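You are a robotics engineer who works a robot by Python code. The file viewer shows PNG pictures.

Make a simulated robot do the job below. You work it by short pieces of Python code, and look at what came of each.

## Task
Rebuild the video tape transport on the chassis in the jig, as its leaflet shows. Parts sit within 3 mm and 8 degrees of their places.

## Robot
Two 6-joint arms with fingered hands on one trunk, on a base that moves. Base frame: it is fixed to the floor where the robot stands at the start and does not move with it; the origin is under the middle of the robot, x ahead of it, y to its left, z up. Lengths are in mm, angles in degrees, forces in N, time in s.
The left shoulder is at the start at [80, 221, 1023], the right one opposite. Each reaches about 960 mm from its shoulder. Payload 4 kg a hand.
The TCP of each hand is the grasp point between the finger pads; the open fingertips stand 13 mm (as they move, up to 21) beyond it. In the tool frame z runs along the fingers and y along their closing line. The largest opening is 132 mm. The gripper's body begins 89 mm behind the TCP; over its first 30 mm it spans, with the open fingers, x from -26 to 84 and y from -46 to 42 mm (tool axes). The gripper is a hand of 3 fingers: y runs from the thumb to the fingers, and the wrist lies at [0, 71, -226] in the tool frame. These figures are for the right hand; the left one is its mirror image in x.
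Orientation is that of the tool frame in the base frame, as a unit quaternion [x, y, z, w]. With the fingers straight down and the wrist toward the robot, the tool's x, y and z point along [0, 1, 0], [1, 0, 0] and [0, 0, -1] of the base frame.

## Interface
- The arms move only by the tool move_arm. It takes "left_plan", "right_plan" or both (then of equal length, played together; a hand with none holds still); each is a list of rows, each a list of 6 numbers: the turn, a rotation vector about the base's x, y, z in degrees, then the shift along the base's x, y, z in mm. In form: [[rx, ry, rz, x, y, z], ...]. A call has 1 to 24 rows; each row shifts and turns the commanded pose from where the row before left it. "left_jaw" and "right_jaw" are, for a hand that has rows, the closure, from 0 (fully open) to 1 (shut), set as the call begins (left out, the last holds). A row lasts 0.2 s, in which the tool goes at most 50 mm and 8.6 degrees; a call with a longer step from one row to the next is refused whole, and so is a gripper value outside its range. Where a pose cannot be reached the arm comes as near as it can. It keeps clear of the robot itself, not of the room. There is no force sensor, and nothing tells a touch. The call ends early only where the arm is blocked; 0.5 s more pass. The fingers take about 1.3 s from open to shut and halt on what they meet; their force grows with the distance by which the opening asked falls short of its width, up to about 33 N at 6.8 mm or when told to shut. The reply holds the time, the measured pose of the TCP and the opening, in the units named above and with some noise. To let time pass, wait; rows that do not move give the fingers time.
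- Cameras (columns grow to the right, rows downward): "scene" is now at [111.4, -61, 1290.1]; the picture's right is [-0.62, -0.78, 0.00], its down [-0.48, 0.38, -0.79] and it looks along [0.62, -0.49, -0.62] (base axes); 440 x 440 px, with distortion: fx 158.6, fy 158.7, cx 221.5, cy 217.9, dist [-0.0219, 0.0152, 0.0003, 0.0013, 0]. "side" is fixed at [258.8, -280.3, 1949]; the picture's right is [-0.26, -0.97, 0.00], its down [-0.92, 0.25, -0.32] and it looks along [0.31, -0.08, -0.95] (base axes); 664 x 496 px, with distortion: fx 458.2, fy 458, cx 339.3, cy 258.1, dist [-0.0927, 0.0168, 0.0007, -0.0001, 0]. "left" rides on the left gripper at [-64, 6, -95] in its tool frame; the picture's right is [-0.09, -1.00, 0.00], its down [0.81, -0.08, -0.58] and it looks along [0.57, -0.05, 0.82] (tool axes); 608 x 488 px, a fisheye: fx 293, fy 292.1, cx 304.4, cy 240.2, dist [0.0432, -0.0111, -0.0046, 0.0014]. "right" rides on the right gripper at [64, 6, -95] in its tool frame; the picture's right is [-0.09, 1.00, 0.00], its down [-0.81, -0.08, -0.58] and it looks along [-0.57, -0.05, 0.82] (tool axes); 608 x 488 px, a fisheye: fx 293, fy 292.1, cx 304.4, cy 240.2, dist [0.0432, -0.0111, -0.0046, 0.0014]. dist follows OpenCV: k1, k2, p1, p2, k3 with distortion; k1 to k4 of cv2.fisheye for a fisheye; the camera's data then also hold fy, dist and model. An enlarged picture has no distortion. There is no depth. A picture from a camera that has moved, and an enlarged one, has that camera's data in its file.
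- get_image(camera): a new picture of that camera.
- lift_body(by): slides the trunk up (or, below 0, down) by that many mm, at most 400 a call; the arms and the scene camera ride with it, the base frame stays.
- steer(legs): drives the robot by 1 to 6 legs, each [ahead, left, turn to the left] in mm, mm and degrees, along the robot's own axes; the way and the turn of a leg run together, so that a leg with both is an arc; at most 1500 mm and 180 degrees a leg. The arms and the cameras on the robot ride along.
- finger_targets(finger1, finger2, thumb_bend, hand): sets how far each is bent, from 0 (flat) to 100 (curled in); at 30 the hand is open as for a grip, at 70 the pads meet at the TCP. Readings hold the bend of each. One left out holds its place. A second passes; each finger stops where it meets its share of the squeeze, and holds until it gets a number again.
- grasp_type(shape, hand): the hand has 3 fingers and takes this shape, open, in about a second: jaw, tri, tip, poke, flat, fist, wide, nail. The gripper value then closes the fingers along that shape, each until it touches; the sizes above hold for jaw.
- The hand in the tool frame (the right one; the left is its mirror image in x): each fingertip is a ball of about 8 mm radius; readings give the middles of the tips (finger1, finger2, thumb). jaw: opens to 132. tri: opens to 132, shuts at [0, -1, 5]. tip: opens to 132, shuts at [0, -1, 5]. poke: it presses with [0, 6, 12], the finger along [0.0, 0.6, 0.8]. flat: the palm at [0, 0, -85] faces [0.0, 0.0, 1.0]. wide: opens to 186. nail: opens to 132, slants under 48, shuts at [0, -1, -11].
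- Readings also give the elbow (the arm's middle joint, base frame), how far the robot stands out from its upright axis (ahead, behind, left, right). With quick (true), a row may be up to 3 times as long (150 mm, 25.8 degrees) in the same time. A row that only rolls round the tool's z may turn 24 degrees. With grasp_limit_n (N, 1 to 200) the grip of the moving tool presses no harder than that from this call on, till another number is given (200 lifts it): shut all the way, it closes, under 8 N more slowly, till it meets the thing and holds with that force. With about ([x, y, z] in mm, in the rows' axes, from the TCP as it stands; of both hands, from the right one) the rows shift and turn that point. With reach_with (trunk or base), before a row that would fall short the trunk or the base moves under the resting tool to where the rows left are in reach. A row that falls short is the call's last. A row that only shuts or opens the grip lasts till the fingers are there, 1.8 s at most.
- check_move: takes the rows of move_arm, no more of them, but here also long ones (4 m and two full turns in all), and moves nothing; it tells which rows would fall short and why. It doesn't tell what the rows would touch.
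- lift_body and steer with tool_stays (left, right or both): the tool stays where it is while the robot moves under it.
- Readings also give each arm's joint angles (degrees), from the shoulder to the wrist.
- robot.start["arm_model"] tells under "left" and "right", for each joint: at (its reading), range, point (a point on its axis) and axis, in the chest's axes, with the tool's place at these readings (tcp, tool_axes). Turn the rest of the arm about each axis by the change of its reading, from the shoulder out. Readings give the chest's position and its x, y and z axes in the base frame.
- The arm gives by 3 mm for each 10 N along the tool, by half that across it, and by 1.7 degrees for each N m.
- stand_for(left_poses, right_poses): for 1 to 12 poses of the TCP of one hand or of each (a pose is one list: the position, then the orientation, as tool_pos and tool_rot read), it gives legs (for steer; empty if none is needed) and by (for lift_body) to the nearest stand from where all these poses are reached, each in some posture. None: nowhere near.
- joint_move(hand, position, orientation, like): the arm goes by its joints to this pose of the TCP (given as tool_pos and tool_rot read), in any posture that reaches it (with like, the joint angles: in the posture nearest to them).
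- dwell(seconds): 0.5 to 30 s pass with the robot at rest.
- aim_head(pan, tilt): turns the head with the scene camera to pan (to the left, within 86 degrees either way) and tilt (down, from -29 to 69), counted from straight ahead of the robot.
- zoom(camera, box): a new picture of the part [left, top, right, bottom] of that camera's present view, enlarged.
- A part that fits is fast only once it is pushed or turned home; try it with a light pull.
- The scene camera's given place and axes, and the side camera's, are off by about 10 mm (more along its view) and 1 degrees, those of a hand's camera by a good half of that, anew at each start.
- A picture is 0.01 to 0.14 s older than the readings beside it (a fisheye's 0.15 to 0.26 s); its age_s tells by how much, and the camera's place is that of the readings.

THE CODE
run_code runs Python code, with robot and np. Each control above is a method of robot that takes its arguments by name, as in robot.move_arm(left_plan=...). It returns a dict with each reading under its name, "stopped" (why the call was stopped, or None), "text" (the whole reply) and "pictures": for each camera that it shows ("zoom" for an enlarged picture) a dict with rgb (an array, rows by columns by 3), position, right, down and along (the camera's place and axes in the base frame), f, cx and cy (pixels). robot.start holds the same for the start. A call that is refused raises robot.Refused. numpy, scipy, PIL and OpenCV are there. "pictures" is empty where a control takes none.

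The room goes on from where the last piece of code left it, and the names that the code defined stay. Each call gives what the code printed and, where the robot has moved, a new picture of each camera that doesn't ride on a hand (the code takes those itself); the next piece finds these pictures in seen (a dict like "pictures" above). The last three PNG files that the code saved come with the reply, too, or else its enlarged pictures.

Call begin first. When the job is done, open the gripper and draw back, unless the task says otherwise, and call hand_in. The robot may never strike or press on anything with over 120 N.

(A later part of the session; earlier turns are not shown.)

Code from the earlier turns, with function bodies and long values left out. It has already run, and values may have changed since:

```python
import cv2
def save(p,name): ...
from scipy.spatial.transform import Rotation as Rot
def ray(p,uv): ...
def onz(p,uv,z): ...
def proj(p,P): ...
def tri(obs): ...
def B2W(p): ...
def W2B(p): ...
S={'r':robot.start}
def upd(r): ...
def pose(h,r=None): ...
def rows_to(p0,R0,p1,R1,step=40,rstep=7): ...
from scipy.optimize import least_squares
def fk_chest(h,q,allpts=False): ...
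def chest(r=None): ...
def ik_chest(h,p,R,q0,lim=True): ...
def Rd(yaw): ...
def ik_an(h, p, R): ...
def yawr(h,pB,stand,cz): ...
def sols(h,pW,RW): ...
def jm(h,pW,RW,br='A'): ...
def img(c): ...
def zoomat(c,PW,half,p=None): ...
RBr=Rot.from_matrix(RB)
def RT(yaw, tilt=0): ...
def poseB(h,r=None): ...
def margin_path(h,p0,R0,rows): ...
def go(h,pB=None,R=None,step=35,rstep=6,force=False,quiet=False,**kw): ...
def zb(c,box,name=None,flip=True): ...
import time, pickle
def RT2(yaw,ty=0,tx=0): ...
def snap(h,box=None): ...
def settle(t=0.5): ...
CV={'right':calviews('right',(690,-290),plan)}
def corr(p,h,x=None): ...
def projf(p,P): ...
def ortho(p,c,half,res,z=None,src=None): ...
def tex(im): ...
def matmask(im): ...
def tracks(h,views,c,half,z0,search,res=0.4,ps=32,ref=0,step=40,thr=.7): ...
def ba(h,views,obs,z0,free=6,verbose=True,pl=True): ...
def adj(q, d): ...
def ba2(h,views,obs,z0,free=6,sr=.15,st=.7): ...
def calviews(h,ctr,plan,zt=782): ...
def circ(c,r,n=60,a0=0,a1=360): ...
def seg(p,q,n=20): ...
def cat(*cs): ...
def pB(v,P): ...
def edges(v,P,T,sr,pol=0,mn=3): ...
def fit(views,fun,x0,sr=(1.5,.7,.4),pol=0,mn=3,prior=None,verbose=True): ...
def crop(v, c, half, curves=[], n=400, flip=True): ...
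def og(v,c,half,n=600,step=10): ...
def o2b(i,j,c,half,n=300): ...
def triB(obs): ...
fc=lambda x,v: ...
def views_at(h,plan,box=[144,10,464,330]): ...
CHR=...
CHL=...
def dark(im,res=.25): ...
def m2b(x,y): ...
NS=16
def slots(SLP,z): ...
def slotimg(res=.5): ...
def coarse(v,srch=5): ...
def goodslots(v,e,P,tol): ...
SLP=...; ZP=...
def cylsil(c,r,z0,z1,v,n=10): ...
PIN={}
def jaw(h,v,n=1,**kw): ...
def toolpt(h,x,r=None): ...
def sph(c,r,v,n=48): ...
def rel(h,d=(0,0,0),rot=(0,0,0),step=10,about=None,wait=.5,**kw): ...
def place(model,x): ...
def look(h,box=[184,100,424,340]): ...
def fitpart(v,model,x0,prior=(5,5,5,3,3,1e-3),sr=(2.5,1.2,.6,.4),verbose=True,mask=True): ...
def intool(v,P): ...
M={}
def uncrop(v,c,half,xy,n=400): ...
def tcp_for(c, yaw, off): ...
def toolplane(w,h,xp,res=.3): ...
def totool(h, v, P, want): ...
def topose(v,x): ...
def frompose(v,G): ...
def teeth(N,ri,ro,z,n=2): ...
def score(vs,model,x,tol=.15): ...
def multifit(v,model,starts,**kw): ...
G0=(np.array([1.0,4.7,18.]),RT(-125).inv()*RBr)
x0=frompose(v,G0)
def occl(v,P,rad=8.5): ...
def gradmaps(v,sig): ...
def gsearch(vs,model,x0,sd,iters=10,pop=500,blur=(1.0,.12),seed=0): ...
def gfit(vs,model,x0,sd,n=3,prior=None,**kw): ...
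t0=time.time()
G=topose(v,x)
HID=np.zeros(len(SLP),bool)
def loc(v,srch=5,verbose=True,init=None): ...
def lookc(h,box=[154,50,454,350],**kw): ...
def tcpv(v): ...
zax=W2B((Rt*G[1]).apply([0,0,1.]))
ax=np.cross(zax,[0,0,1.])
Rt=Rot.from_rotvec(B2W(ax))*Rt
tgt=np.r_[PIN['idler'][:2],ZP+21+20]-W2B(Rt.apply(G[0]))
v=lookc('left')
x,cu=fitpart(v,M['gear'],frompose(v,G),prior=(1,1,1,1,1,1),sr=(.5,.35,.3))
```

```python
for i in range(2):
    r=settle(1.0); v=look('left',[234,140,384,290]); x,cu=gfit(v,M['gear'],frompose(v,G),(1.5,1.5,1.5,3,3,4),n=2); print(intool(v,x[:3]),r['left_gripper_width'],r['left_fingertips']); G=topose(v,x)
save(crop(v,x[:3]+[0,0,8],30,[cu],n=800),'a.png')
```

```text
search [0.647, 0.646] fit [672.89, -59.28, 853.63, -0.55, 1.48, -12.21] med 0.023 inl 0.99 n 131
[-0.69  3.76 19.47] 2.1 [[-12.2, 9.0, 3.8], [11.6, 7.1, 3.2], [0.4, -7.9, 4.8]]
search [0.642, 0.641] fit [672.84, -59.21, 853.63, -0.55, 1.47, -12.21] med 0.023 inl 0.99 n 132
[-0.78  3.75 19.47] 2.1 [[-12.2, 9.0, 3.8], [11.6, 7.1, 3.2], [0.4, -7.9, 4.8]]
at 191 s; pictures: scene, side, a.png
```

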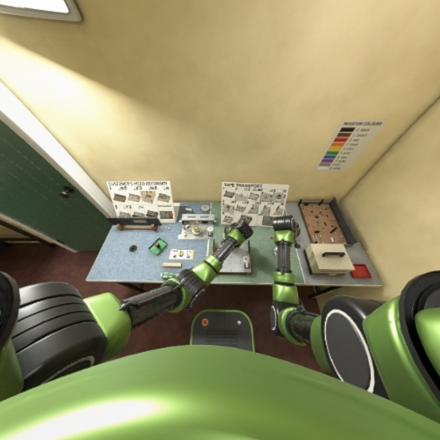

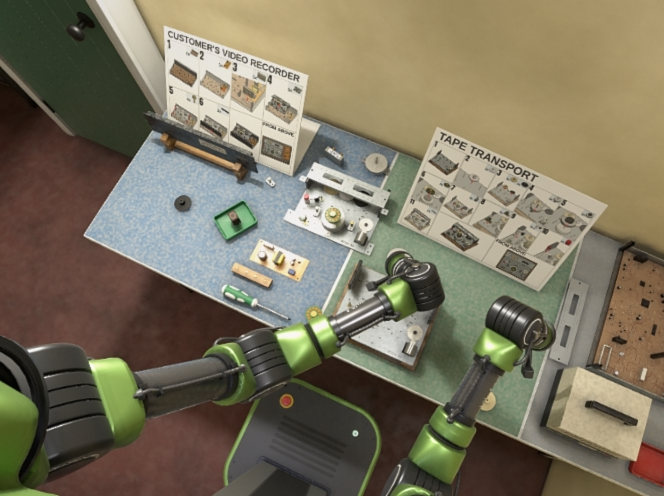

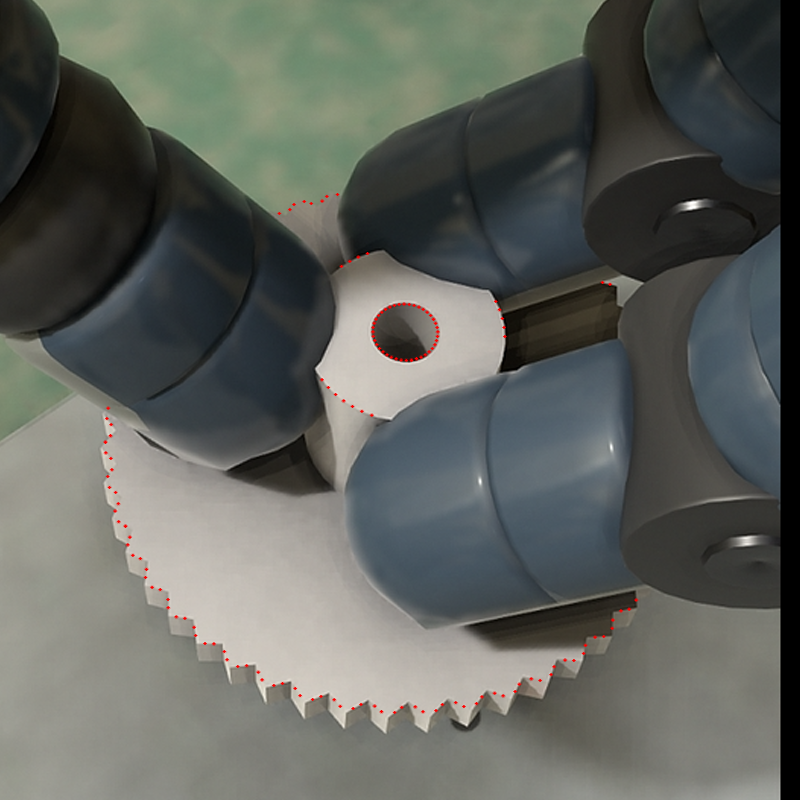

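```python
v=lookc('left'); prev=tcpv(v); pr=poseB('left')[0]
for d in [(0,0,0),(1,0,0),(1,0,0),(-1,0,0),(-1,0,0),(0,1,0),(0,1,0),(0,-1,0),(0,-1,0),(0,0,-3),(0,0,-3),(0,0,3),(.3,0,0),(0,.3,0),(0,0,-5),(0,0,0)]:
    rel('left',d); v=lookc('left',verbose=False); t=tcpv(v); pr2=poseB('left')[0]
    print(d,'seen',(t-prev).round(2),'read',(pr2-pr).round(2),'D',v['D'].round(2),v['n']); prev=t; pr=pr2
```

```text
loc [0.0, 0.02, 0.04, 0.77, -0.42, -2.87] slots 16 med 0.098
(0, 0, 0) seen [-0.  0. -0.] read [0. 0. 0.] D [ 0.    0.02  0.04  0.76 -0.42 -2.87] 15.9375
(1, 0, 0) seen [ 1.27  0.34 -2.25] read [ 0.35  0.68 -2.3 ] D [ 0.02  0.01 -0.04  1.72 -0.74 -2.81] 15.8125
(1, 0, 0) seen [ 0.91 -0.01  2.97] read [1.64 0.06 2.  ] D [-0.01  0.01 -0.02  0.99 -0.75 -1.87] 15.875
(-1, 0, 0) seen [-1.65  0.79 -2.64] read [-1.55  0.93 -1.8 ] D [-0.03  0.03  0.09  0.83 -0.95 -2.7 ] 15.9375
(-1, 0, 0) seen [ 0.61 -1.06 -0.4 ] read [-0.09 -0.99 -0.9 ] D [-0.03  0.02  0.08  1.53 -1.01 -2.2 ] 15.9375
(0, 1, 0) seen [-1.07  3.35  0.83] read [-1.67  1.86  0.6 ] D [ 0.    0.01 -0.02  2.19  0.5  -1.96] 16.0
(0, 1, 0) seen [-1.28 -1.03 -1.38] read [ 0.25 -0.31 -1.4 ] D [ 0.02 -0.   -0.09  0.67 -0.2  -1.94] 16.0
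(0, -1, 0) seen [ 3.04 -1.27  1.84] read [ 1.59 -0.51  1.9 ] D [ 0.01 -0.   -0.01  2.06 -1.   -2.01] 14.9375
(0, -1, 0) seen [-1.64 -1.71 -2.62] read [ 0.14 -0.79 -1.5 ] D [ 0.01  0.01  0.01  0.29 -1.93 -3.12] 15.75
(0, 0, -3) seen [-0.38  1.86  0.11] read [-1.84  0.03 -0.5 ] D [ 0.02 -0.01 -0.05  1.77 -0.09 -2.5 ] 14.625
(0, 0, -3) seen [ 0.92 -0.1  -4.64] read [ 0.95  0.27 -5.1 ] D [-0.    0.   -0.05  1.75 -0.41 -2.06] 14.0
(0, 0, 3) seen [-0.45  0.53  0.59] read [-0.01  0.64  1.  ] D [ 0.02  0.01 -0.01  1.31 -0.59 -2.45] 14.6875
(0.3, 0, 0) seen [ 0.57 -0.96  2.47] read [ 0.99 -0.09  2.1 ] D [-0.    0.01 -0.01  0.89 -1.42 -2.09] 15.0
(0, 0.3, 0) seen [ 0.2  -0.09 -0.03] read [ 0.14 -0.01  0.  ] D [ 0.    0.01 -0.01  0.94 -1.5  -2.12] 15.0
(0, 0, -5) seen [-0.93  1.99 -5.68] read [-1.79  0.6  -5.2 ] D [ 0.01  0.   -0.07  1.85 -0.09 -2.59] 13.9375
(0, 0, 0) seen [-0.12  0.06 -0.05] read [ 0.   0.  -0.1] D [ 0.01  0.01 -0.07  1.73 -0.03 -2.54] 14.0
at 208 s; pictures: scene, side, 317_zoom.png, 320_zoom.png, 323_zoom.png
```

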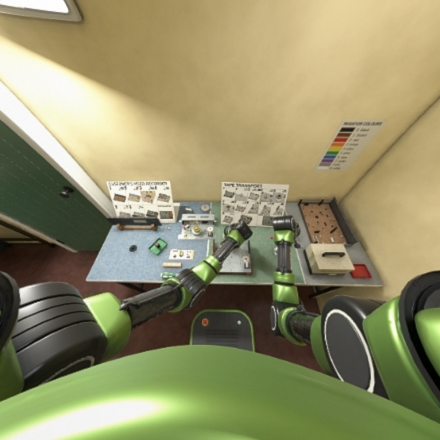

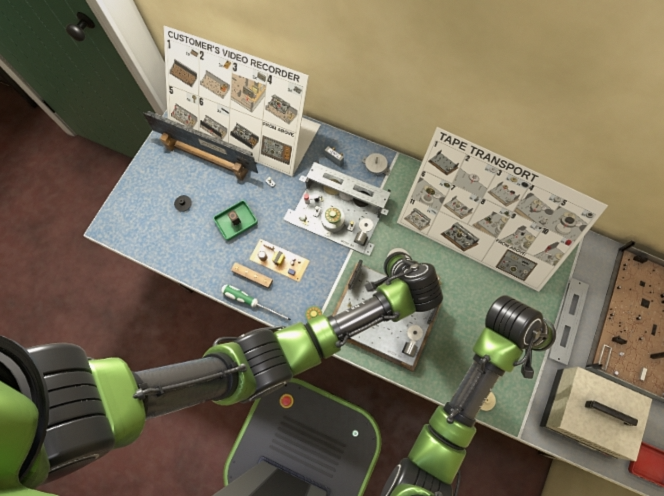

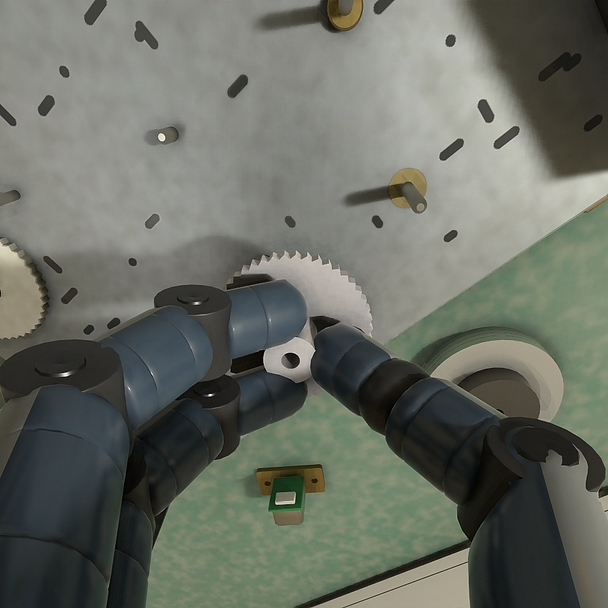

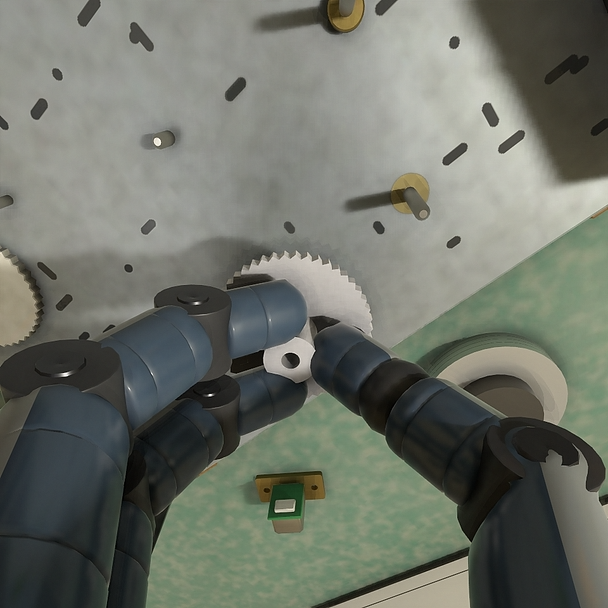

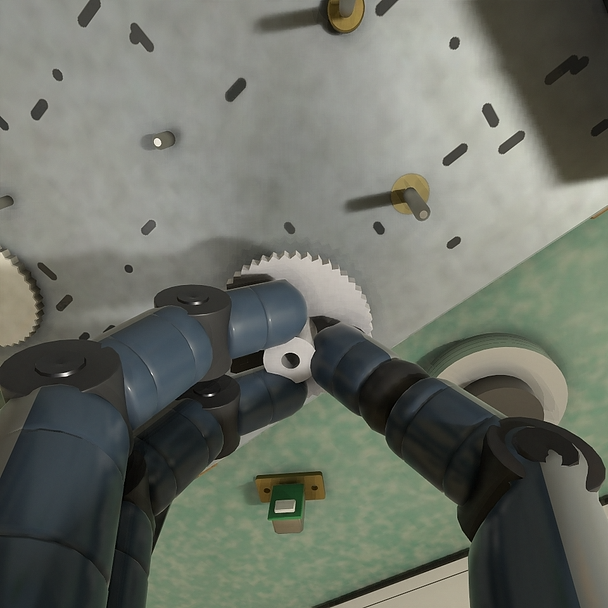

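```python
def trial(seq,h='left'):
    v=lookc(h,verbose=False); prev=tcpv(v); pr=poseB(h)[0]; Rp=v['tool'][1]
    for d,n in seq:
        rows=[list(map(float,np.r_[0,0,0,B2W(np.array(d,float))/n]))]*n
        upd(robot.move_arm(**{h+'_plan':rows})); settle()
        v=lookc(h,verbose=False,init=v['D']*[0,0,0,1,1,1]) if False else lookc(h,verbose=False); t=tcpv(v); pr2=poseB(h)[0]
        print(d,n,'seen',(t-prev).round(2),'read',(pr2-pr).round(2),'rot',np.degrees((v['tool'][1]*Rp.inv()).as_rotvec()).round(2),S['r']['chest position']); prev=t; pr=pr2; Rp=v['tool'][1]
    return v
v=trial([((0,0,.1),1)]*5+[((0,0,.2),1)]*4+[((0,0,.4),1)]*4+[((0,0,1),10)]*2+[((0,0,2),20)]*2); save(v['rgb'][:8,:8],'a.png')
```

```text
(0, 0, 0.1) 1 seen [-0.42 -0.02 -0.19] read [-0.05  0.22 -0.8 ] rot [-0.01  0.01  0.06] [117.5, -96.8, 1483.6]
(0, 0, 0.1) 1 seen [-0.01  0.    0.02] read [0. 0. 0.] rot [-0.  0. -0.] [117.5, -96.8, 1483.6]
(0, 0, 0.1) 1 seen [ 0.88 -0.72  0.88] read [-0.06 -1.34  1.1 ] rot [ 0.01 -0.02  0.02] [117.5, -96.8, 1483.6]
(0, 0, 0.1) 1 seen [0.03 0.08 0.22] read [0.01 0.14 0.2 ] rot [ 0.01 -0.   -0.  ] [117.5, -96.8, 1483.6]
(0, 0, 0.1) 1 seen [-0.02  0.   -0.15] read [ 0.   0.  -0.1] rot [ 0. -0. -0.] [117.5, -96.8, 1483.6]
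(0, 0, 0.2) 1 seen [ 0.   -0.01  0.01] read [0. 0. 0.] rot [ 0. -0. -0.] [117.5, -96.8, 1483.6]
(0, 0, 0.2) 1 seen [-0.1   0.05  0.21] read [-0.06  0.08  0.2 ] rot [-0.  0. -0.] [117.5, -96.8, 1483.6]
(0, 0, 0.2) 1 seen [-0.53 -0.63  0.14] read [0.76 1.28 0.7 ] rot [-0.01  0.02 -0.01] [117.5, -96.8, 1483.6]
(0, 0, 0.2) 1 seen [-0.19  0.19 -1.17] read [-0.48 -2.09 -0.7 ] rot [-0.   -0.   -0.02] [117.5, -96.8, 1483.6]
(0, 0, 0.4) 1 seen [ 1.25 -1.41  1.13] read [ 0.19 -0.23  1.8 ] rot [ 0.01 -0.   -0.  ] [117.5, -96.8, 1483.6]
(0, 0, 0.4) 1 seen [-0.02 -0.01 -0.03] read [0. 0. 0.] rot [ 0. -0.  0.] [117.5, -96.8, 1483.6]
(0, 0, 0.4) 1 seen [-0.06  1.9   1.28] read [0.25 1.89 0.7 ] rot [-0.02  0.01  0.  ] [117.5, -96.8, 1483.6]
(0, 0, 0.4) 1 seen [-0.12 -0.05  0.02] read [0. 0. 0.] rot [-0.   -0.   -0.01] [117.5, -96.8, 1483.6]
(0, 0, 1) 10 seen [-0.14 -1.18  2.76] read [ 0.34 -0.88  1.6 ] rot [0. 0. 0.] [117.5, -96.8, 1483.6]
(0, 0, 1) 10 seen [-2.53 -0.79  0.  ] read [-1.63 -0.7   1.  ] rot [ 0.01 -0.03 -0.05] [117.5, -96.8, 1483.6]
(0, 0, 2) 20 seen [2.1  1.68 2.  ] read [1.22 0.88 1.  ] rot [-0.01  0.01  0.11] [117.5, -96.8, 1483.6]
(0, 0, 2) 20 seen [-0.68  0.58  0.56] read [-0.76  0.92  1.6 ] rot [ 0.01 -0.    0.  ] [117.5, -96.8, 1483.6]
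at 235 s; pictures: scene, side, a.png
```

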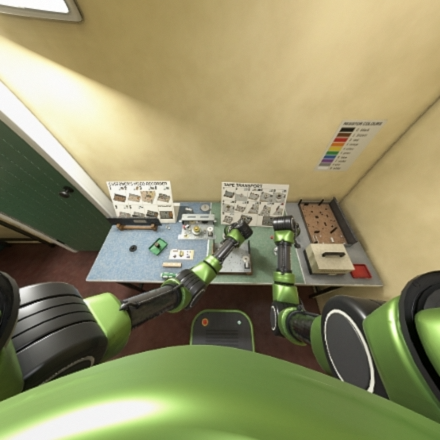

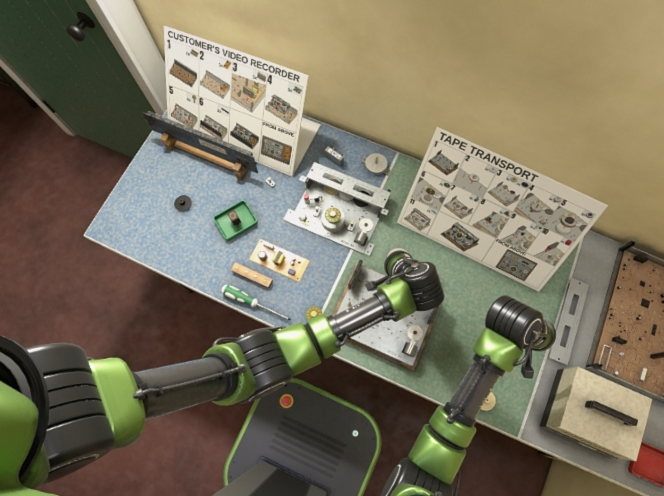

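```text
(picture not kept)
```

```python
v=lookc('left',verbose=False); prev=tcpv(v); pr=poseB('left')[0]; print(prev)
for by in [-3,-3,-1,3,4,-0.5,0.5]:
    r=upd(robot.lift_body(by=by)); t0=r['time_s']; settle(); v=lookc('left',verbose=False); t=tcpv(v); pr2=poseB('left')[0]
    print(by,'seen',(t-prev).round(2),'read',(pr2-pr).round(2),S['r']['chest position'],t0); prev=t; pr=pr2
save(v['rgb'][:8,:8],'a.png')
```

```text
[676.99 -54.62 866.84]
-3 seen [ 0.82 -0.28 -0.69] read [ 0.8 -0.5 -1.9] [117.5, -96.8, 1483.6] 235.4
-3 seen [-1.2   1.29 -3.16] read [-0.16  0.51 -2.7 ] [117.1, -96.4, 1479.5] 236.6
-1 seen [ 1.45 -0.98 -1.78] read [ 0.55 -0.19 -1.1 ] [117.1, -96.4, 1479.5] 237.9
3 seen [-0.84 -0.03  2.7 ] read [-0.29 -0.11  2.8 ] [117.1, -96.4, 1479.5] 239.3
4 seen [ 2.28 -0.33  4.01] read [1.03 0.33 2.9 ] [117.5, -95.6, 1483.5] 240.5
-0.5 seen [ 0.   -0.02  0.11] read [-0.06  0.08  0.  ] [117.5, -95.5, 1483.5] 241.6
0.5 seen [-0.08 -0.08  0.11] read [-0.08 -0.06  0.1 ] [117.5, -95.5, 1483.5] 242.5
at 243 s; pictures: scene, side, a.png
```

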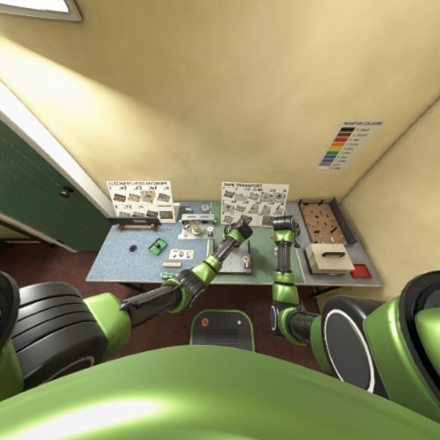

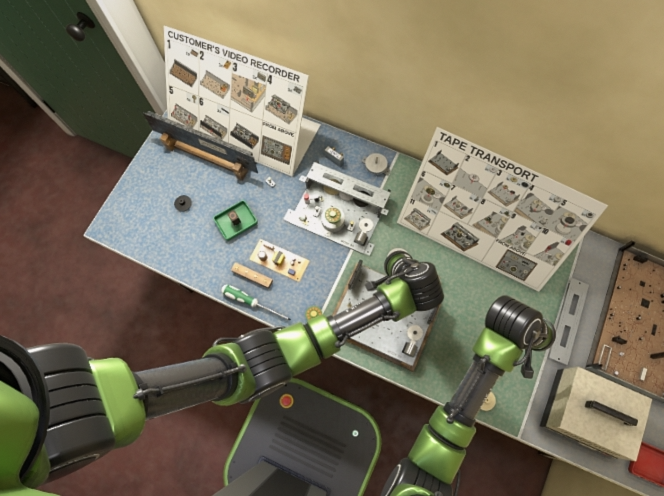

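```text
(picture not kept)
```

```python
jaw('right',0,n=1)
go('right',[600,-290,900],150); settle()
def lookat(h,P,half=50,dolocate=True):
    p=corr(img(h),h); u,v_=proj(p,B2W(P)); 
    def bx(hf): 
        uu=np.clip(u,hf,608-hf);vv=np.clip(v_,hf,488-hf); return [uu-hf,vv-hf,uu+hf,vv+hf]
    z=look(h,bx(half))
    if dolocate:
        u2=proj(p,B2W([620,-55,ZP])); u,v_=(u+u2[0])/2,(v_+u2[1])/2
        w=loc(look(h,bx(130))); z2=adj(z,w['D']); z2['tool']=w['tool']; return z2
    return z
v=lookc('left'); x=frompose(v,G); print(x)
w=lookat('right',x[:3]-[0,0,8],45)
def pincurve(k,v): return cylsil(PIN[k][:2],PIN[k][2],ZP,ZP+PIN[k][3],v,12)
save(crop(w,x[:3]-[0,0,8],42,[place(M['gear'],x),pincurve('idler',w),pincurve('reelR',w),slots(SLP,ZP)],n=800),'a.png')
```

```text
right at [ 600.7 -289.   899.6] yaw 149.9 tilt 0.4 w 131.8 mg 18
loc [-0.0, 0.02, 0.03, 2.16, -1.01, -2.09] slots 16 med 0.102
[675.66 -57.58 848.83  -0.55   1.49 -12.17]
loc [-0.04, 0.03, 0.03, 0.46, -1.65, 1.98] slots 10 med 0.114
at 248 s; pictures: scene, side, a.png
```

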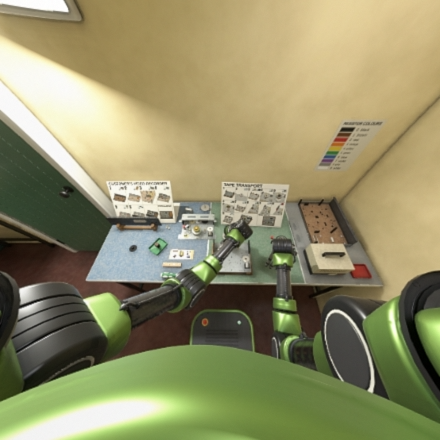

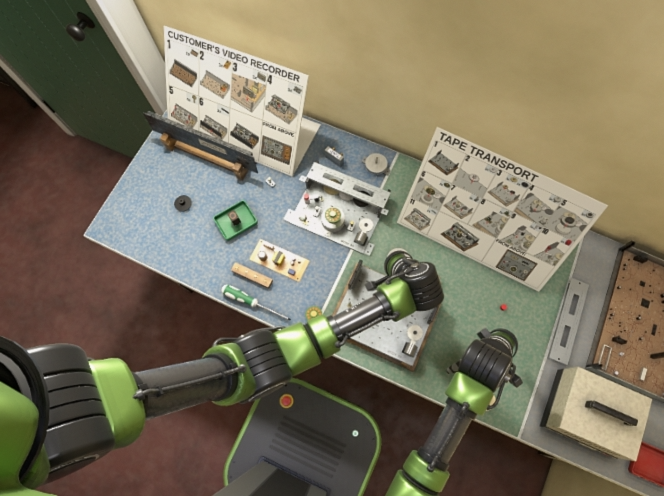

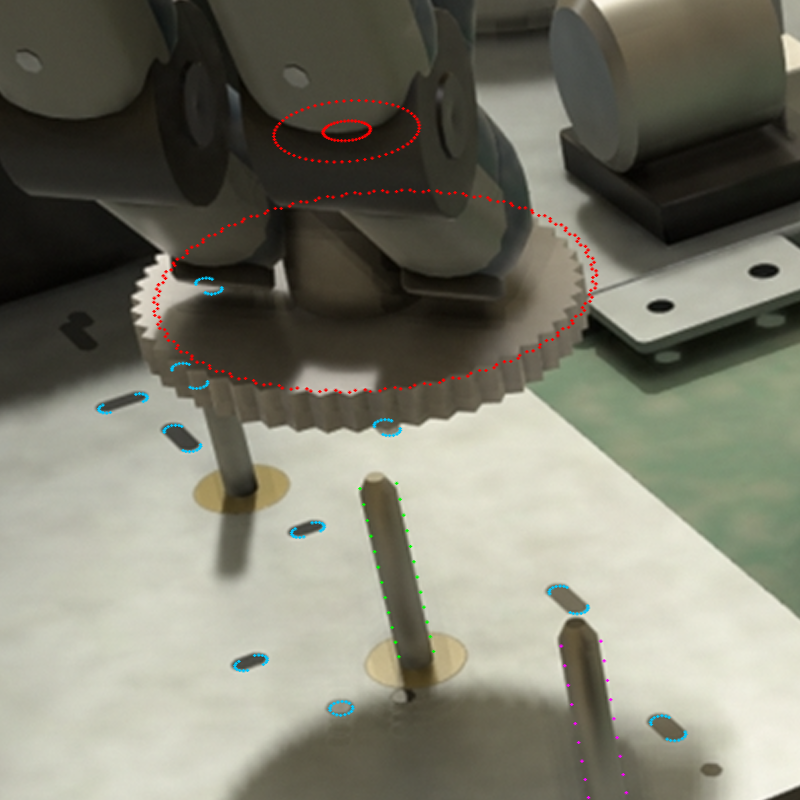

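```python
def tight(h,v,box=[234,140,384,290]):
    z=look(h,box); z2=adj(z,v['D']); z2['tool']=v['tool']; return z2
v=lookc('left'); vt=tight('left',v); x,cu=gfit(vt,M['gear'],frompose(vt,G),(1.,1.,1.,2,2,3),n=2); print(intool(vt,x[:3]))
Mside=cat(teeth(48,21.5,22.55,3.5),teeth(48,21.5,22.55,-0.3))
def gearmodel(x,w):
    if w['h']=='left': return M['gear']
    d=W2B(w['position'])-x[:3]; d=d[:2]/np.linalg.norm(d[:2]); P=place(Mside,x)[0]-x[:3]; c=P[:,:2]@d/22
    k=((Mside[0][:,2]>2)&(c>-.35))|((Mside[0][:,2]<2)&(c>.2)); return Mside[0][k],Mside[1][k]
w.pop('tips',None)
xr,cur=gfit(w,gearmodel,x,(1.5,1.5,1.,1.5,1.5,3),n=2)
xj,_=gfit([vt,w],gearmodel,x,(1.5,1.5,1.,1.5,1.5,3),n=2)
save(np.hstack([crop(vt,x[:3]+[0,0,8],30,[cu],n=600),crop(w,x[:3]-[0,0,5],30,[place(gearmodel(x,w),x),cur],n=600)]),'a.png')
```

```text
loc [-0.0, 0.02, 0.03, 2.16, -1.02, -2.09] slots 16 med 0.102
search [0.636, 0.635] fit [673.76, -57.89, 849.7, -0.24, 1.49, -13.8] med 0.024 inl 1.00 n 135
[-1.92  5.34 18.68]
search [0.581, 0.581] fit [673.51, -58.15, 849.68, -0.12, 1.72, -13.57] med 0.085 inl 0.88 n 185
search [0.58, 0.58] Traceback (most recent call last):
  File "code32", line 37, in fitpart
    x=fit(vs,fun,x0,sr=sr,prior=prior,verbose=verbose); return x,fun(x,vs[0])
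  File "code24", line 40, in fit
    o=least_squares(f,x,loss='cauchy',f_scale=max(.08,s/5)); x=o.x
  File "code24", line 37, in f
    r=[(((pB(v,fun(y,v)[0])-e[0])*e[1]).sum(1)/e[3])[e[2]] for v,e in zip(views,E)]
               ~~~^^^^^
  File "code32", line 36, in fun
    P,T=place(model(x,w) if callable(model) else model,x); return P[keep[id(w)]],T[keep[id(w)]]
                                                                  ~^^^^^^^^^^^^^
IndexError: boolean index did not match indexed array along axis 0; size of axis is 202 but size of corresponding boolean axis is 201
at 248 s; pictures: 409_zoom.png, 410_zoom.png
```

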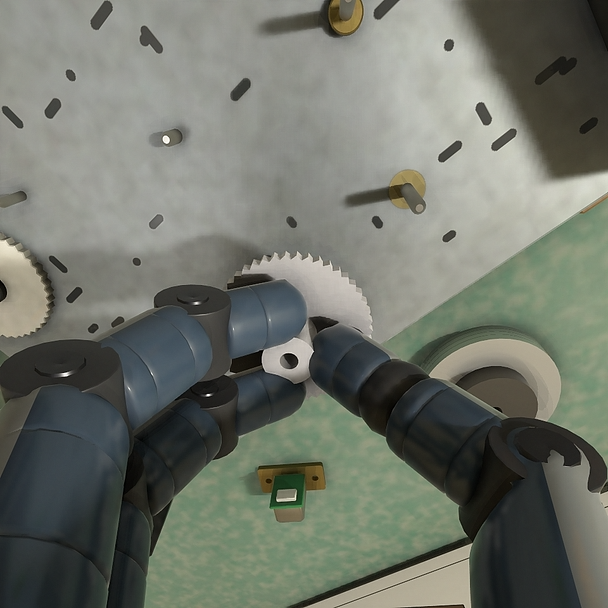

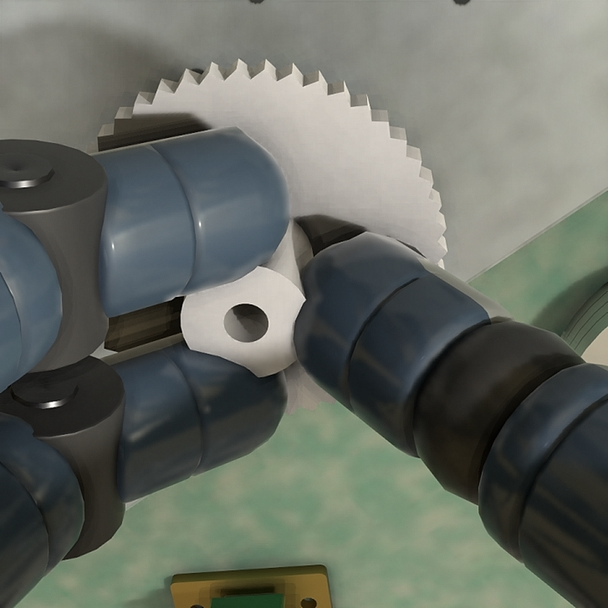

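```python
def mount(h,views):
    ts=[];Rs=[]
    for p in views:
        pt,Rt=p['tool']; Mx=np.stack([p['right'],p['down'],p['along']],1); ts.append(Rt.inv().apply(p['position']-pt)); Rs.append((Rt.inv()*Rot.from_matrix(Mx)).as_quat())
    print(h,np.mean(ts,0),np.std(ts,0),np.degrees((Rot.from_quat(Rs)*Rot.from_quat(Rs).mean().inv()).as_rotvec()).std(0)); return np.mean(ts,0),Rot.from_quat(Rs).mean()
MT={'left':mount('left',CV['left']+CHL),'right':mount('right',CV['right']+CHR)}
def toolfromcam(p,h):
    Rc=Rot.from_matrix(np.stack([p['right'],p['down'],p['along']],1)); R=Rc*MT[h][1].inv(); return np.array(p['position'])-R.apply(MT[h][0]),R
def look(h,box=[184,100,424,340]):
    p,_=snap(h,box); p['h']=h; v=corr(p,h); v['tool']=toolfromcam(p,h); v['tips']=S['r'][h+'_fingertips']; return v
def fitpart(v,model,x0,prior=(5,5,5,3,3,1e-3),sr=(2.5,1.2,.6,.4),verbose=True,mask=True):
    vs=v if isinstance(v,list) else [v]; x0=np.array(x0,float); ms={}
    for w in vs:
        m=model(x0,w) if callable(model) else model; k=~occl(w,place(m,x0)[0]) if (mask and 'tips' in w) else np.ones(len(m[0]),bool); ms[id(w)]=(m[0][k],m[1][k])
    fun=lambda x,w:place(ms[id(w)],x)
    x=fit(vs,fun,x0,sr=sr,prior=prior,verbose=verbose); return x,fun(x,vs[0])
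v=trial([((1,0,0),1),((-1,0,0),1),((0,1,0),1),((0,-1,0),1),((.3,0,0),1),((0,.3,0),1),((-.3,0,0),1),((0,0,-3),1),((0,0,-3),3),((0,0,3),1),((0,0,-3),1)]); save(v['rgb'][:8,:8],'a.png')
```

```text
left [-63.82   5.51 -94.98] [0.92 0.75 0.8 ] [0.08 0.06 0.06]
right [ 62.53   4.77 -95.56] [1.09 0.58 0.67] [0.08 0.08 0.09]
(1, 0, 0) 1 seen [0.72 0.29 0.32] read [-0.1  -0.35 -0.3 ] rot [-0.03 -0.01 -0.  ] [117.1, -95.1, 1483.5]
(-1, 0, 0) 1 seen [-0.96 -0.93  0.31] read [-2.22 -0.93  1.5 ] rot [ 0.01 -0.01 -0.01] [117.2, -95.2, 1483.5]
(0, 1, 0) 1 seen [-0.06  0.25  0.25] read [-0.05  0.22  0.1 ] rot [0.02 0.01 0.  ] [117.2, -95.1, 1483.5]
(0, -1, 0) 1 seen [-0.08 -0.67 -0.69] read [ 0.45  0.24 -0.8 ] rot [-0.01 -0.   -0.01] [117.1, -95.1, 1483.5]
(0.3, 0, 0) 1 seen [0.81 0.62 0.21] read [ 0.5  -0.76 -1.4 ] rot [0.02 0.01 0.01] [117.1, -95.1, 1483.5]
(0, 0.3, 0) 1 seen [0.66 0.34 0.46] read [0.45 1.02 0.6 ] rot [-0.1   0.02  0.02] [117.1, -95.1, 1483.5]
(-0.3, 0, 0) 1 seen [-0.2   0.05 -0.08] read [ 0.   0.  -0.1] rot [ 0.02  0.01 -0.01] [117.2, -95.1, 1483.5]
(0, 0, -3) 1 seen [-0.03  0.1  -2.83] read [ 0.28  0.75 -2.3 ] rot [ 0.07 -0.02 -0.  ] [117.1, -95.1, 1483.5]
(0, 0, -3) 3 seen [-0.59 -0.18 -2.77] read [-0.91 -0.62 -2.9 ] rot [-0.09 -0.04  0.03] [117.2, -95.1, 1483.5]
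(0, 0, 3) 1 seen [-0.12  0.21  2.08] read [0.41 0.6  3.5 ] rot [ 0.13  0.04 -0.02] [117.2, -95.2, 1483.5]
(0, 0, -3) 1 seen [ 0.05 -0.23 -2.49] read [ 0.28 -1.59 -4.  ] rot [-0.04  0.06 -0.01] [117.2, -95.1, 1483.5]
at 259 s; pictures: scene, side, a.png
```

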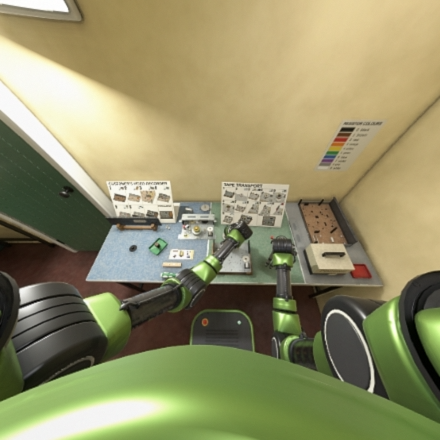

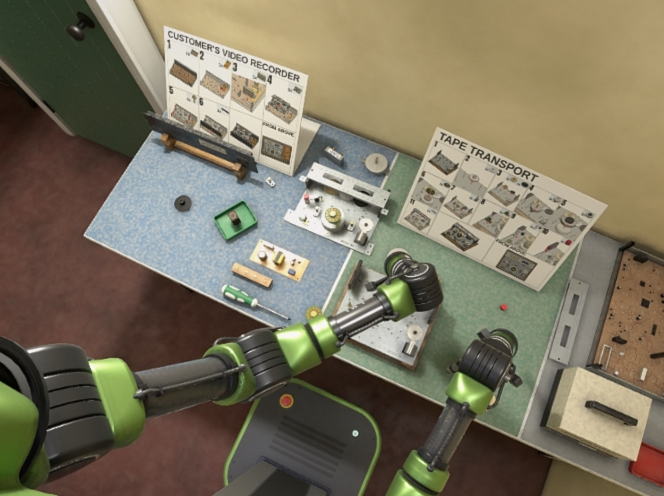

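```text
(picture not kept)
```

```python
HG={}
def see(h,model,search=None,box=[234,140,384,290],verbose=False,lbox=[154,50,454,350]):
    v=lookc(h,lbox,verbose=verbose); vt=tight(h,v,box); x0=frompose(vt,HG[h])
    if search is not None: x,cu=gfit(vt,model,x0,search,n=2)
    else: x,cu=fitpart(vt,model,x0,prior=(1,1,1,1.5,1.5,2),sr=(.7,.5,.35,.3),verbose=False)
    Gn=topose(vt,x); dG=Gn[0]-HG[h][0]; dR=np.degrees((Gn[1]*HG[h][1].inv()).magnitude()); HG[h]=Gn
    sc=score(vt,model,x)/len(cu[0])
    print('part',x.round(2).tolist(),'slip',dG.round(2).tolist(),'%.1f deg'%dR,'inl %.2f slots %.0f w %.1f'%(sc,v['n'],S['r'][h+'_gripper_width']))
    S['last']=(v,vt,x,cu); return x
def servo(h,model,tgt,yaw=None,tol=.25,n=6,level=True,ztol=.6,gain=1.,**kw):
    for i in range(n+1):
        x=see(h,model,**kw); e=np.array(tgt)-x[:3]; rot=np.array([-x[3],-x[4],0. if yaw is None else (yaw-x[5]+180)%360-180])
        if not level: rot[:2]=0
        okr=np.hypot(rot[0],rot[1])<.6 and abs(rot[2])<.5
        if (np.hypot(e[0],e[1])<tol and abs(e[2])<ztol and okr) or i==n: return x
        if okr: rot*=0
        rel(h,e*(gain if np.linalg.norm(e)<1.5 else 1),rot,step=5,about=(x[:3]-tcpv(S['last'][1])) if not okr else None)
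HG['left']=(np.array([-.7,3.8,19.3]),G[1])
x=see('left',M['gear'],search=(1,1,1,2,2,4))
x=servo('left',M['gear'],np.r_[PIN['idler'][:2],ZP+21.3+2.8])
w=lookat('right',x[:3]-[0,0,5],40); w.pop('tips'); xr,cur=fitpart(w,gearmodel,x,prior=(1,1,1,1,1,1),sr=(.6,.4,.3))
save(np.hstack([crop(S['last'][1],x[:3]+[0,0,8],30,[S['last'][3]],n=600),crop(w,x[:3]-[0,0,5],30,[place(gearmodel(x,w),x),pincurve('idler',w)],n=600)]),'a.png')
```

```text
search [0.647, 0.647] fit [673.95, -58.05, 844.46, -0.23, 1.5, -13.84] med 0.022 inl 0.99 n 140
part [673.95, -58.05, 844.46, -0.23, 1.5, -13.84] slip [0.69, -0.03, -1.27] 1.5 deg inl 0.86 slots 14 w 3.4
part [673.95, -58.04, 844.47, -0.23, 1.5, -13.85] slip [-0.0, 0.0, -0.01] 0.0 deg inl 0.87 slots 14 w 3.4
part [671.12, -57.59, 836.57, -0.05, -0.03, -13.87] slip [0.01, -0.0, 0.02] 0.0 deg inl 0.85 slots 14 w 3.4
loc [-0.07, 0.02, 0.02, 0.37, -1.85, 2.34] slots 11 med 0.111
fit [671.15, -57.73, 836.4, -0.38, 0.29, -13.84] med 0.064 inl 0.84 n 177
at 260 s; pictures: scene, side, a.png
```

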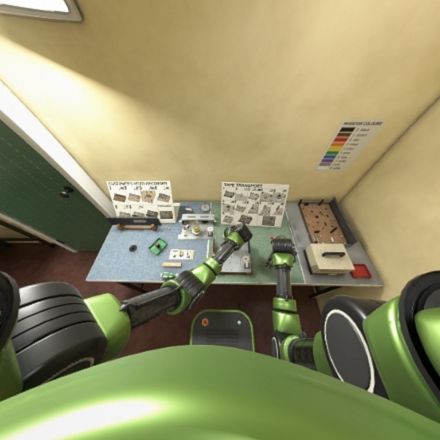

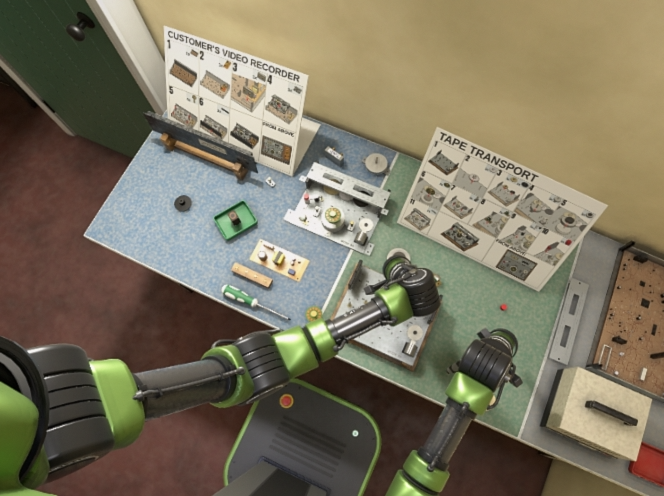

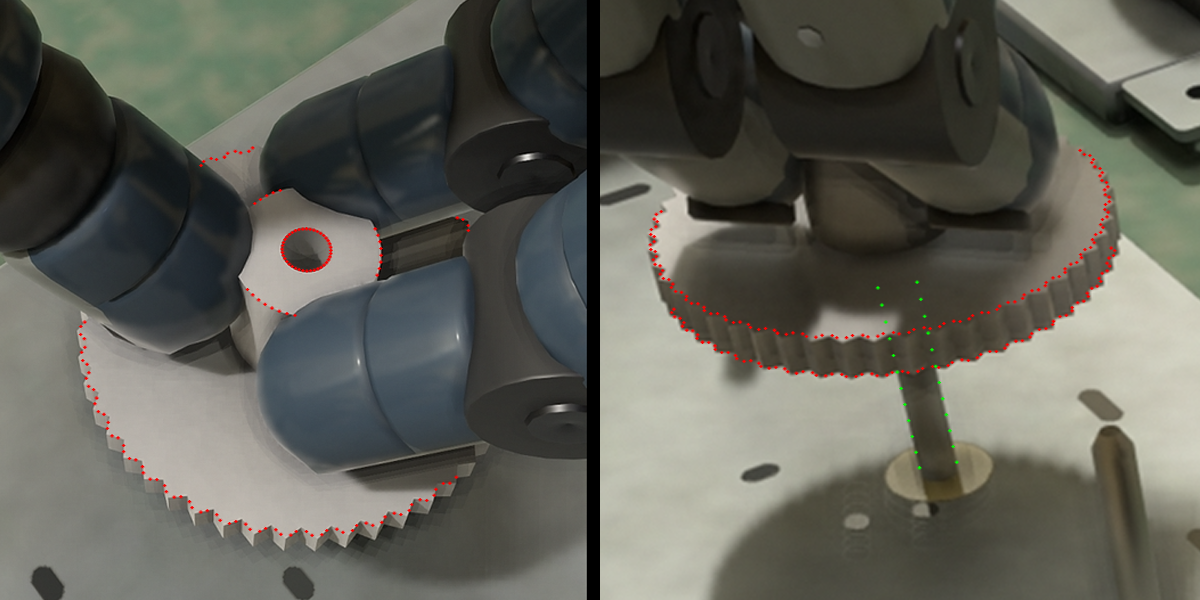

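```python
def descend(h,model,xy,zend,steps,x=None,stopres=1.6,**kw):
    x=see(h,model,**kw) if x is None else x; zc=x[2]
    for dz in steps:
        dz=min(dz,zc-zend)
        if dz<.2: break
        e=np.clip(np.array(xy)-x[:2],-.6,.6)*.6; e[abs(e)<.1]=0
        rel(h,[e[0],e[1],-dz],step=1.5); zc-=dz; x=see(h,model,**kw); print('   lag %.2f  off %s'%(x[2]-zc,(x[:2]-xy).round(2)))
        if x[2]-zc>stopres or np.hypot(x[3],x[4])>4: print('   resistance'); break
    S['zc']=zc; return x
x=descend('left',M['gear'],PIN['idler'][:2],ZP+.3,[3.5,2.5,4,5,5,3,2],x)
w=lookat('right',x[:3]-[0,0,0],40)
save(np.hstack([crop(S['last'][1],x[:3]+[0,0,8],30,[S['last'][3]],n=600),crop(w,x[:3],30,[pincurve('idler',w)],n=600)]),'a.png')
```

```text
part [671.26, -56.99, 832.8, -0.06, 0.0, -13.91] slip [-0.02, 0.0, -0.04] 0.0 deg inl 0.88 slots 14 w 3.4
   lag -0.27  off [0.06 0.53]
part [671.19, -57.02, 831.07, -0.4, -0.01, -14.08] slip [0.07, 0.08, -0.02] 0.3 deg inl 0.89 slots 13 w 3.4
   lag 0.51  off [-0.01  0.5 ]
part [671.18, -57.84, 826.6, 0.3, 0.14, -14.04] slip [-0.21, -0.23, 0.02] 0.7 deg inl 0.90 slots 12 w 3.4
   lag 0.03  off [-0.02 -0.32]
part [670.97, -57.6, 821.91, -0.05, 0.11, -13.99] slip [0.14, 0.14, 0.01] 0.3 deg inl 0.90 slots 11 w 3.5
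   lag 0.34  off [-0.23 -0.08]
part [670.92, -57.77, 817.16, -0.03, 0.12, -14.01] slip [0.0, -0.01, 0.01] 0.0 deg inl 0.94 slots 9 w 3.5
   lag 0.59  off [-0.29 -0.25]
part [671.35, -57.73, 813.95, -0.17, 0.16, -14.14] slip [0.0, 0.03, -0.04] 0.1 deg inl 0.94 slots 9 w 3.5
   lag 0.38  off [ 0.15 -0.2 ]
part [671.21, -57.62, 813.84, -0.16, 0.15, -14.13] slip [0.01, -0.0, 0.01] 0.0 deg inl 0.95 slots 8 w 3.5
   lag 0.57  off [ 0.01 -0.1 ]
loc [-0.05, 0.0, 0.01, 0.19, -1.73, 2.11] slots 8 med 0.085
at 270 s; pictures: scene, side, a.png
```

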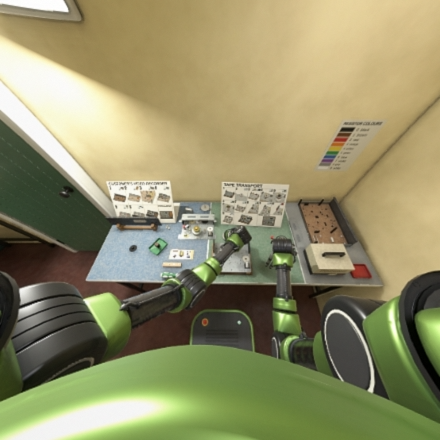

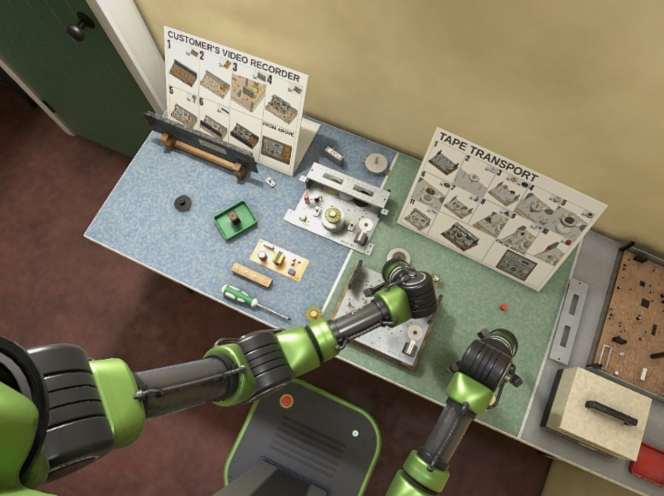

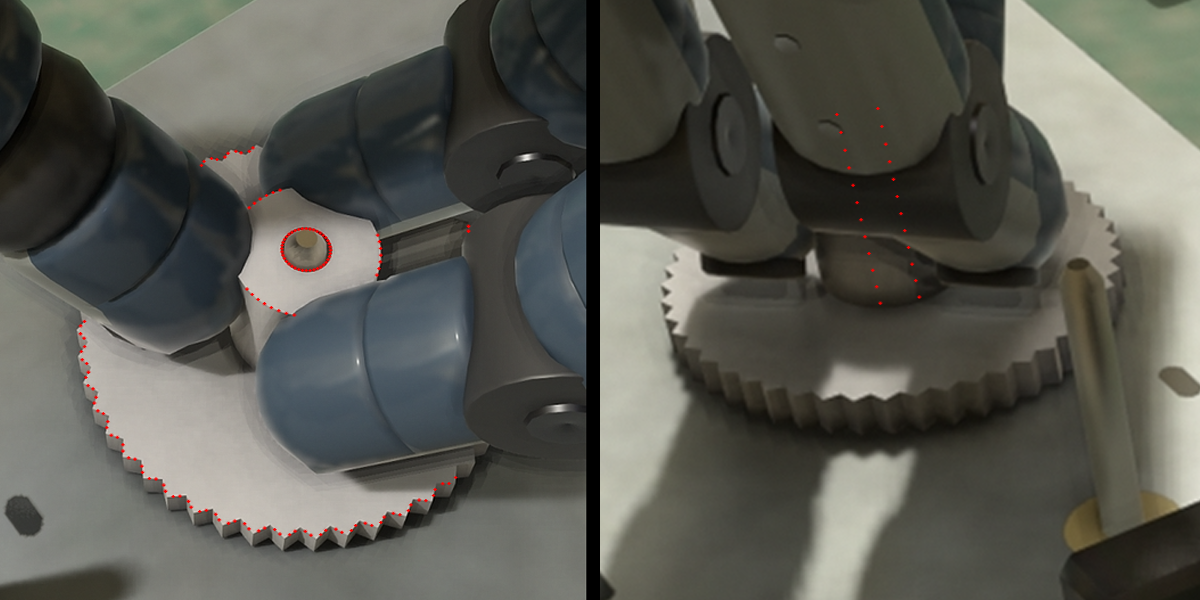

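```python
for dz in [1.5,1.5,1.5]:
    rel('left',[0,0,-dz],step=.8); x=see('left',M['gear']); print(tcpv(S['last'][0]))
save(crop(S['last'][1],x[:3]+[0,0,8],30,[S['last'][3]],n=600),'a.png')
```

```text
part [671.26, -57.87, 813.11, -0.1, -0.08, -13.91] slip [-0.01, -0.06, -0.1] 0.3 deg inl 0.86 slots 8 w 3.2
[674.18 -54.83 830.91]
part [671.26, -57.86, 813.11, -0.07, -0.11, -13.91] slip [0.02, 0.18, -0.15] 0.1 deg inl 0.83 slots 8 w 3.1
[674.27 -54.68 830.75]
part [671.27, -57.83, 813.28, -0.24, -0.03, -13.92] slip [-0.03, 0.46, -0.41] 0.2 deg inl 0.87 slots 8 w 3.7
[674.6  -54.33 830.49]
at 274 s; pictures: scene, side, a.png
```

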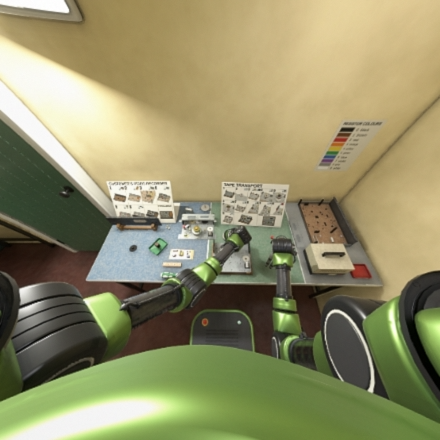

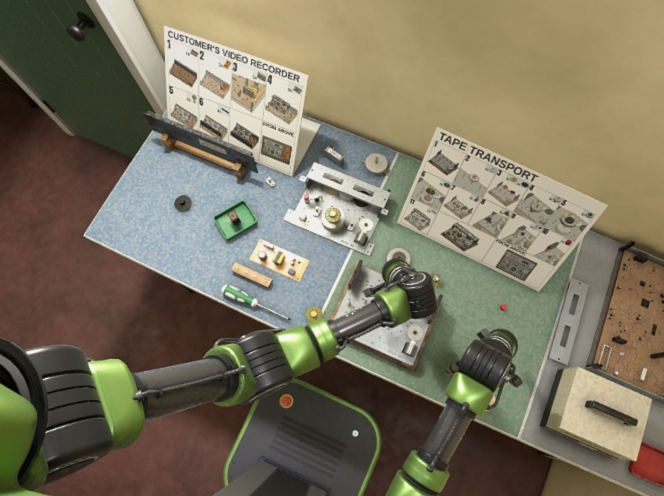

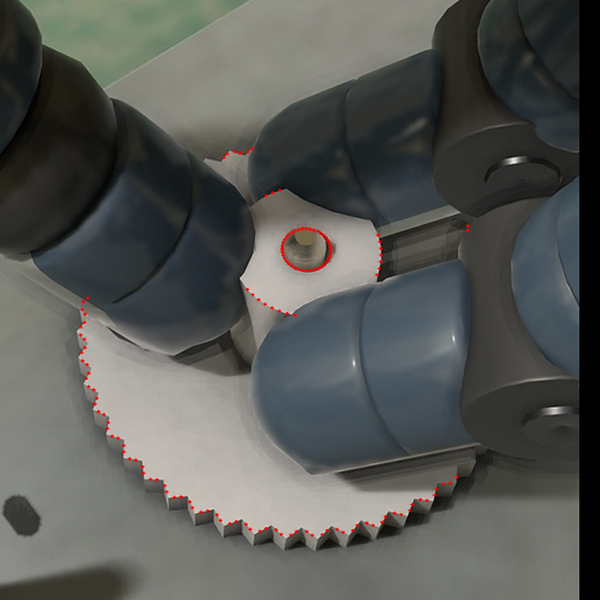

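```python
rel('left',[0,0,4],step=1); x=see('left',M['gear'])
rel('left',[0,0,2.5],step=1); x=see('left',M['gear']); print(tcpv(S['last'][0]))
rel('left',[0,0,-3.2],step=1); x=see('left',M['gear']); print(tcpv(S['last'][0]))
save(crop(S['last'][1],x[:3]+[0,0,8],30,[S['last'][3]],n=300),'a.png')
```

```text
part [670.92, -57.79, 813.14, -0.14, -0.31, -13.37] slip [0.05, -0.67, 0.51] 0.7 deg inl 0.83 slots 8 w 3.7
part [670.87, -57.8, 814.95, -0.49, 1.06, -13.66] slip [-0.15, -0.15, 0.35] 1.5 deg inl 0.91 slots 8 w 2.8
[673.72 -54.96 833.05]
part [671.24, -57.89, 813.16, -0.07, -0.11, -13.17] slip [0.11, 0.31, 0.1] 1.4 deg inl 0.84 slots 8 w 1.7
[674.26 -54.73 831.35]
at 279 s; pictures: scene, side, a.png
```

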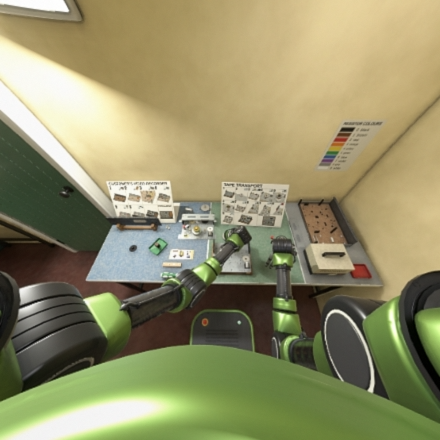

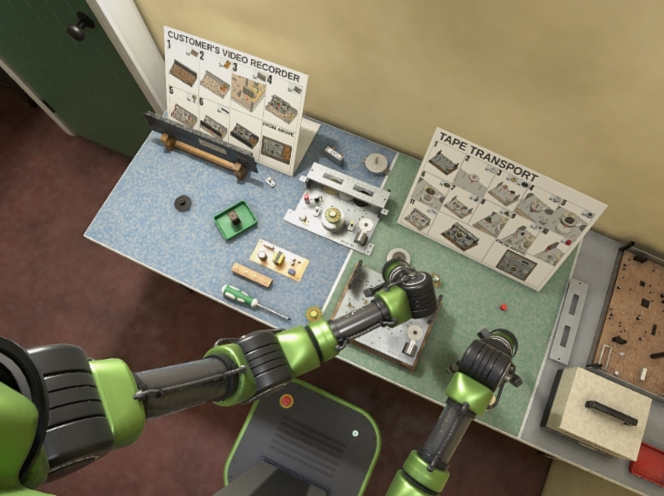

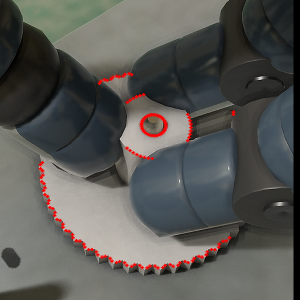

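```python
rel('left',[0,0,.8],wait=0); jaw('left',.8); rel('left',[0,0,40],step=8)
v=lookc('left'); xs,cu=gfit(v,M['gear'],x,(.5,.5,.5,1,1,4),n=1)
save(crop(v,x[:3]+[0,0,8],70,[cu],n=700),'a.png')
rel('left',[0,0,55],step=20,wait=0)
```

```text
loc [0.01, -0.0, -0.09, 1.49, 0.39, -2.88] slots 17 med 0.095
search [0.818] fit [671.1, -56.94, 813.6, 0.0, -0.09, -14.21] med 0.027 inl 0.99 n 273
at 284 s; pictures: scene, side, a.png
```

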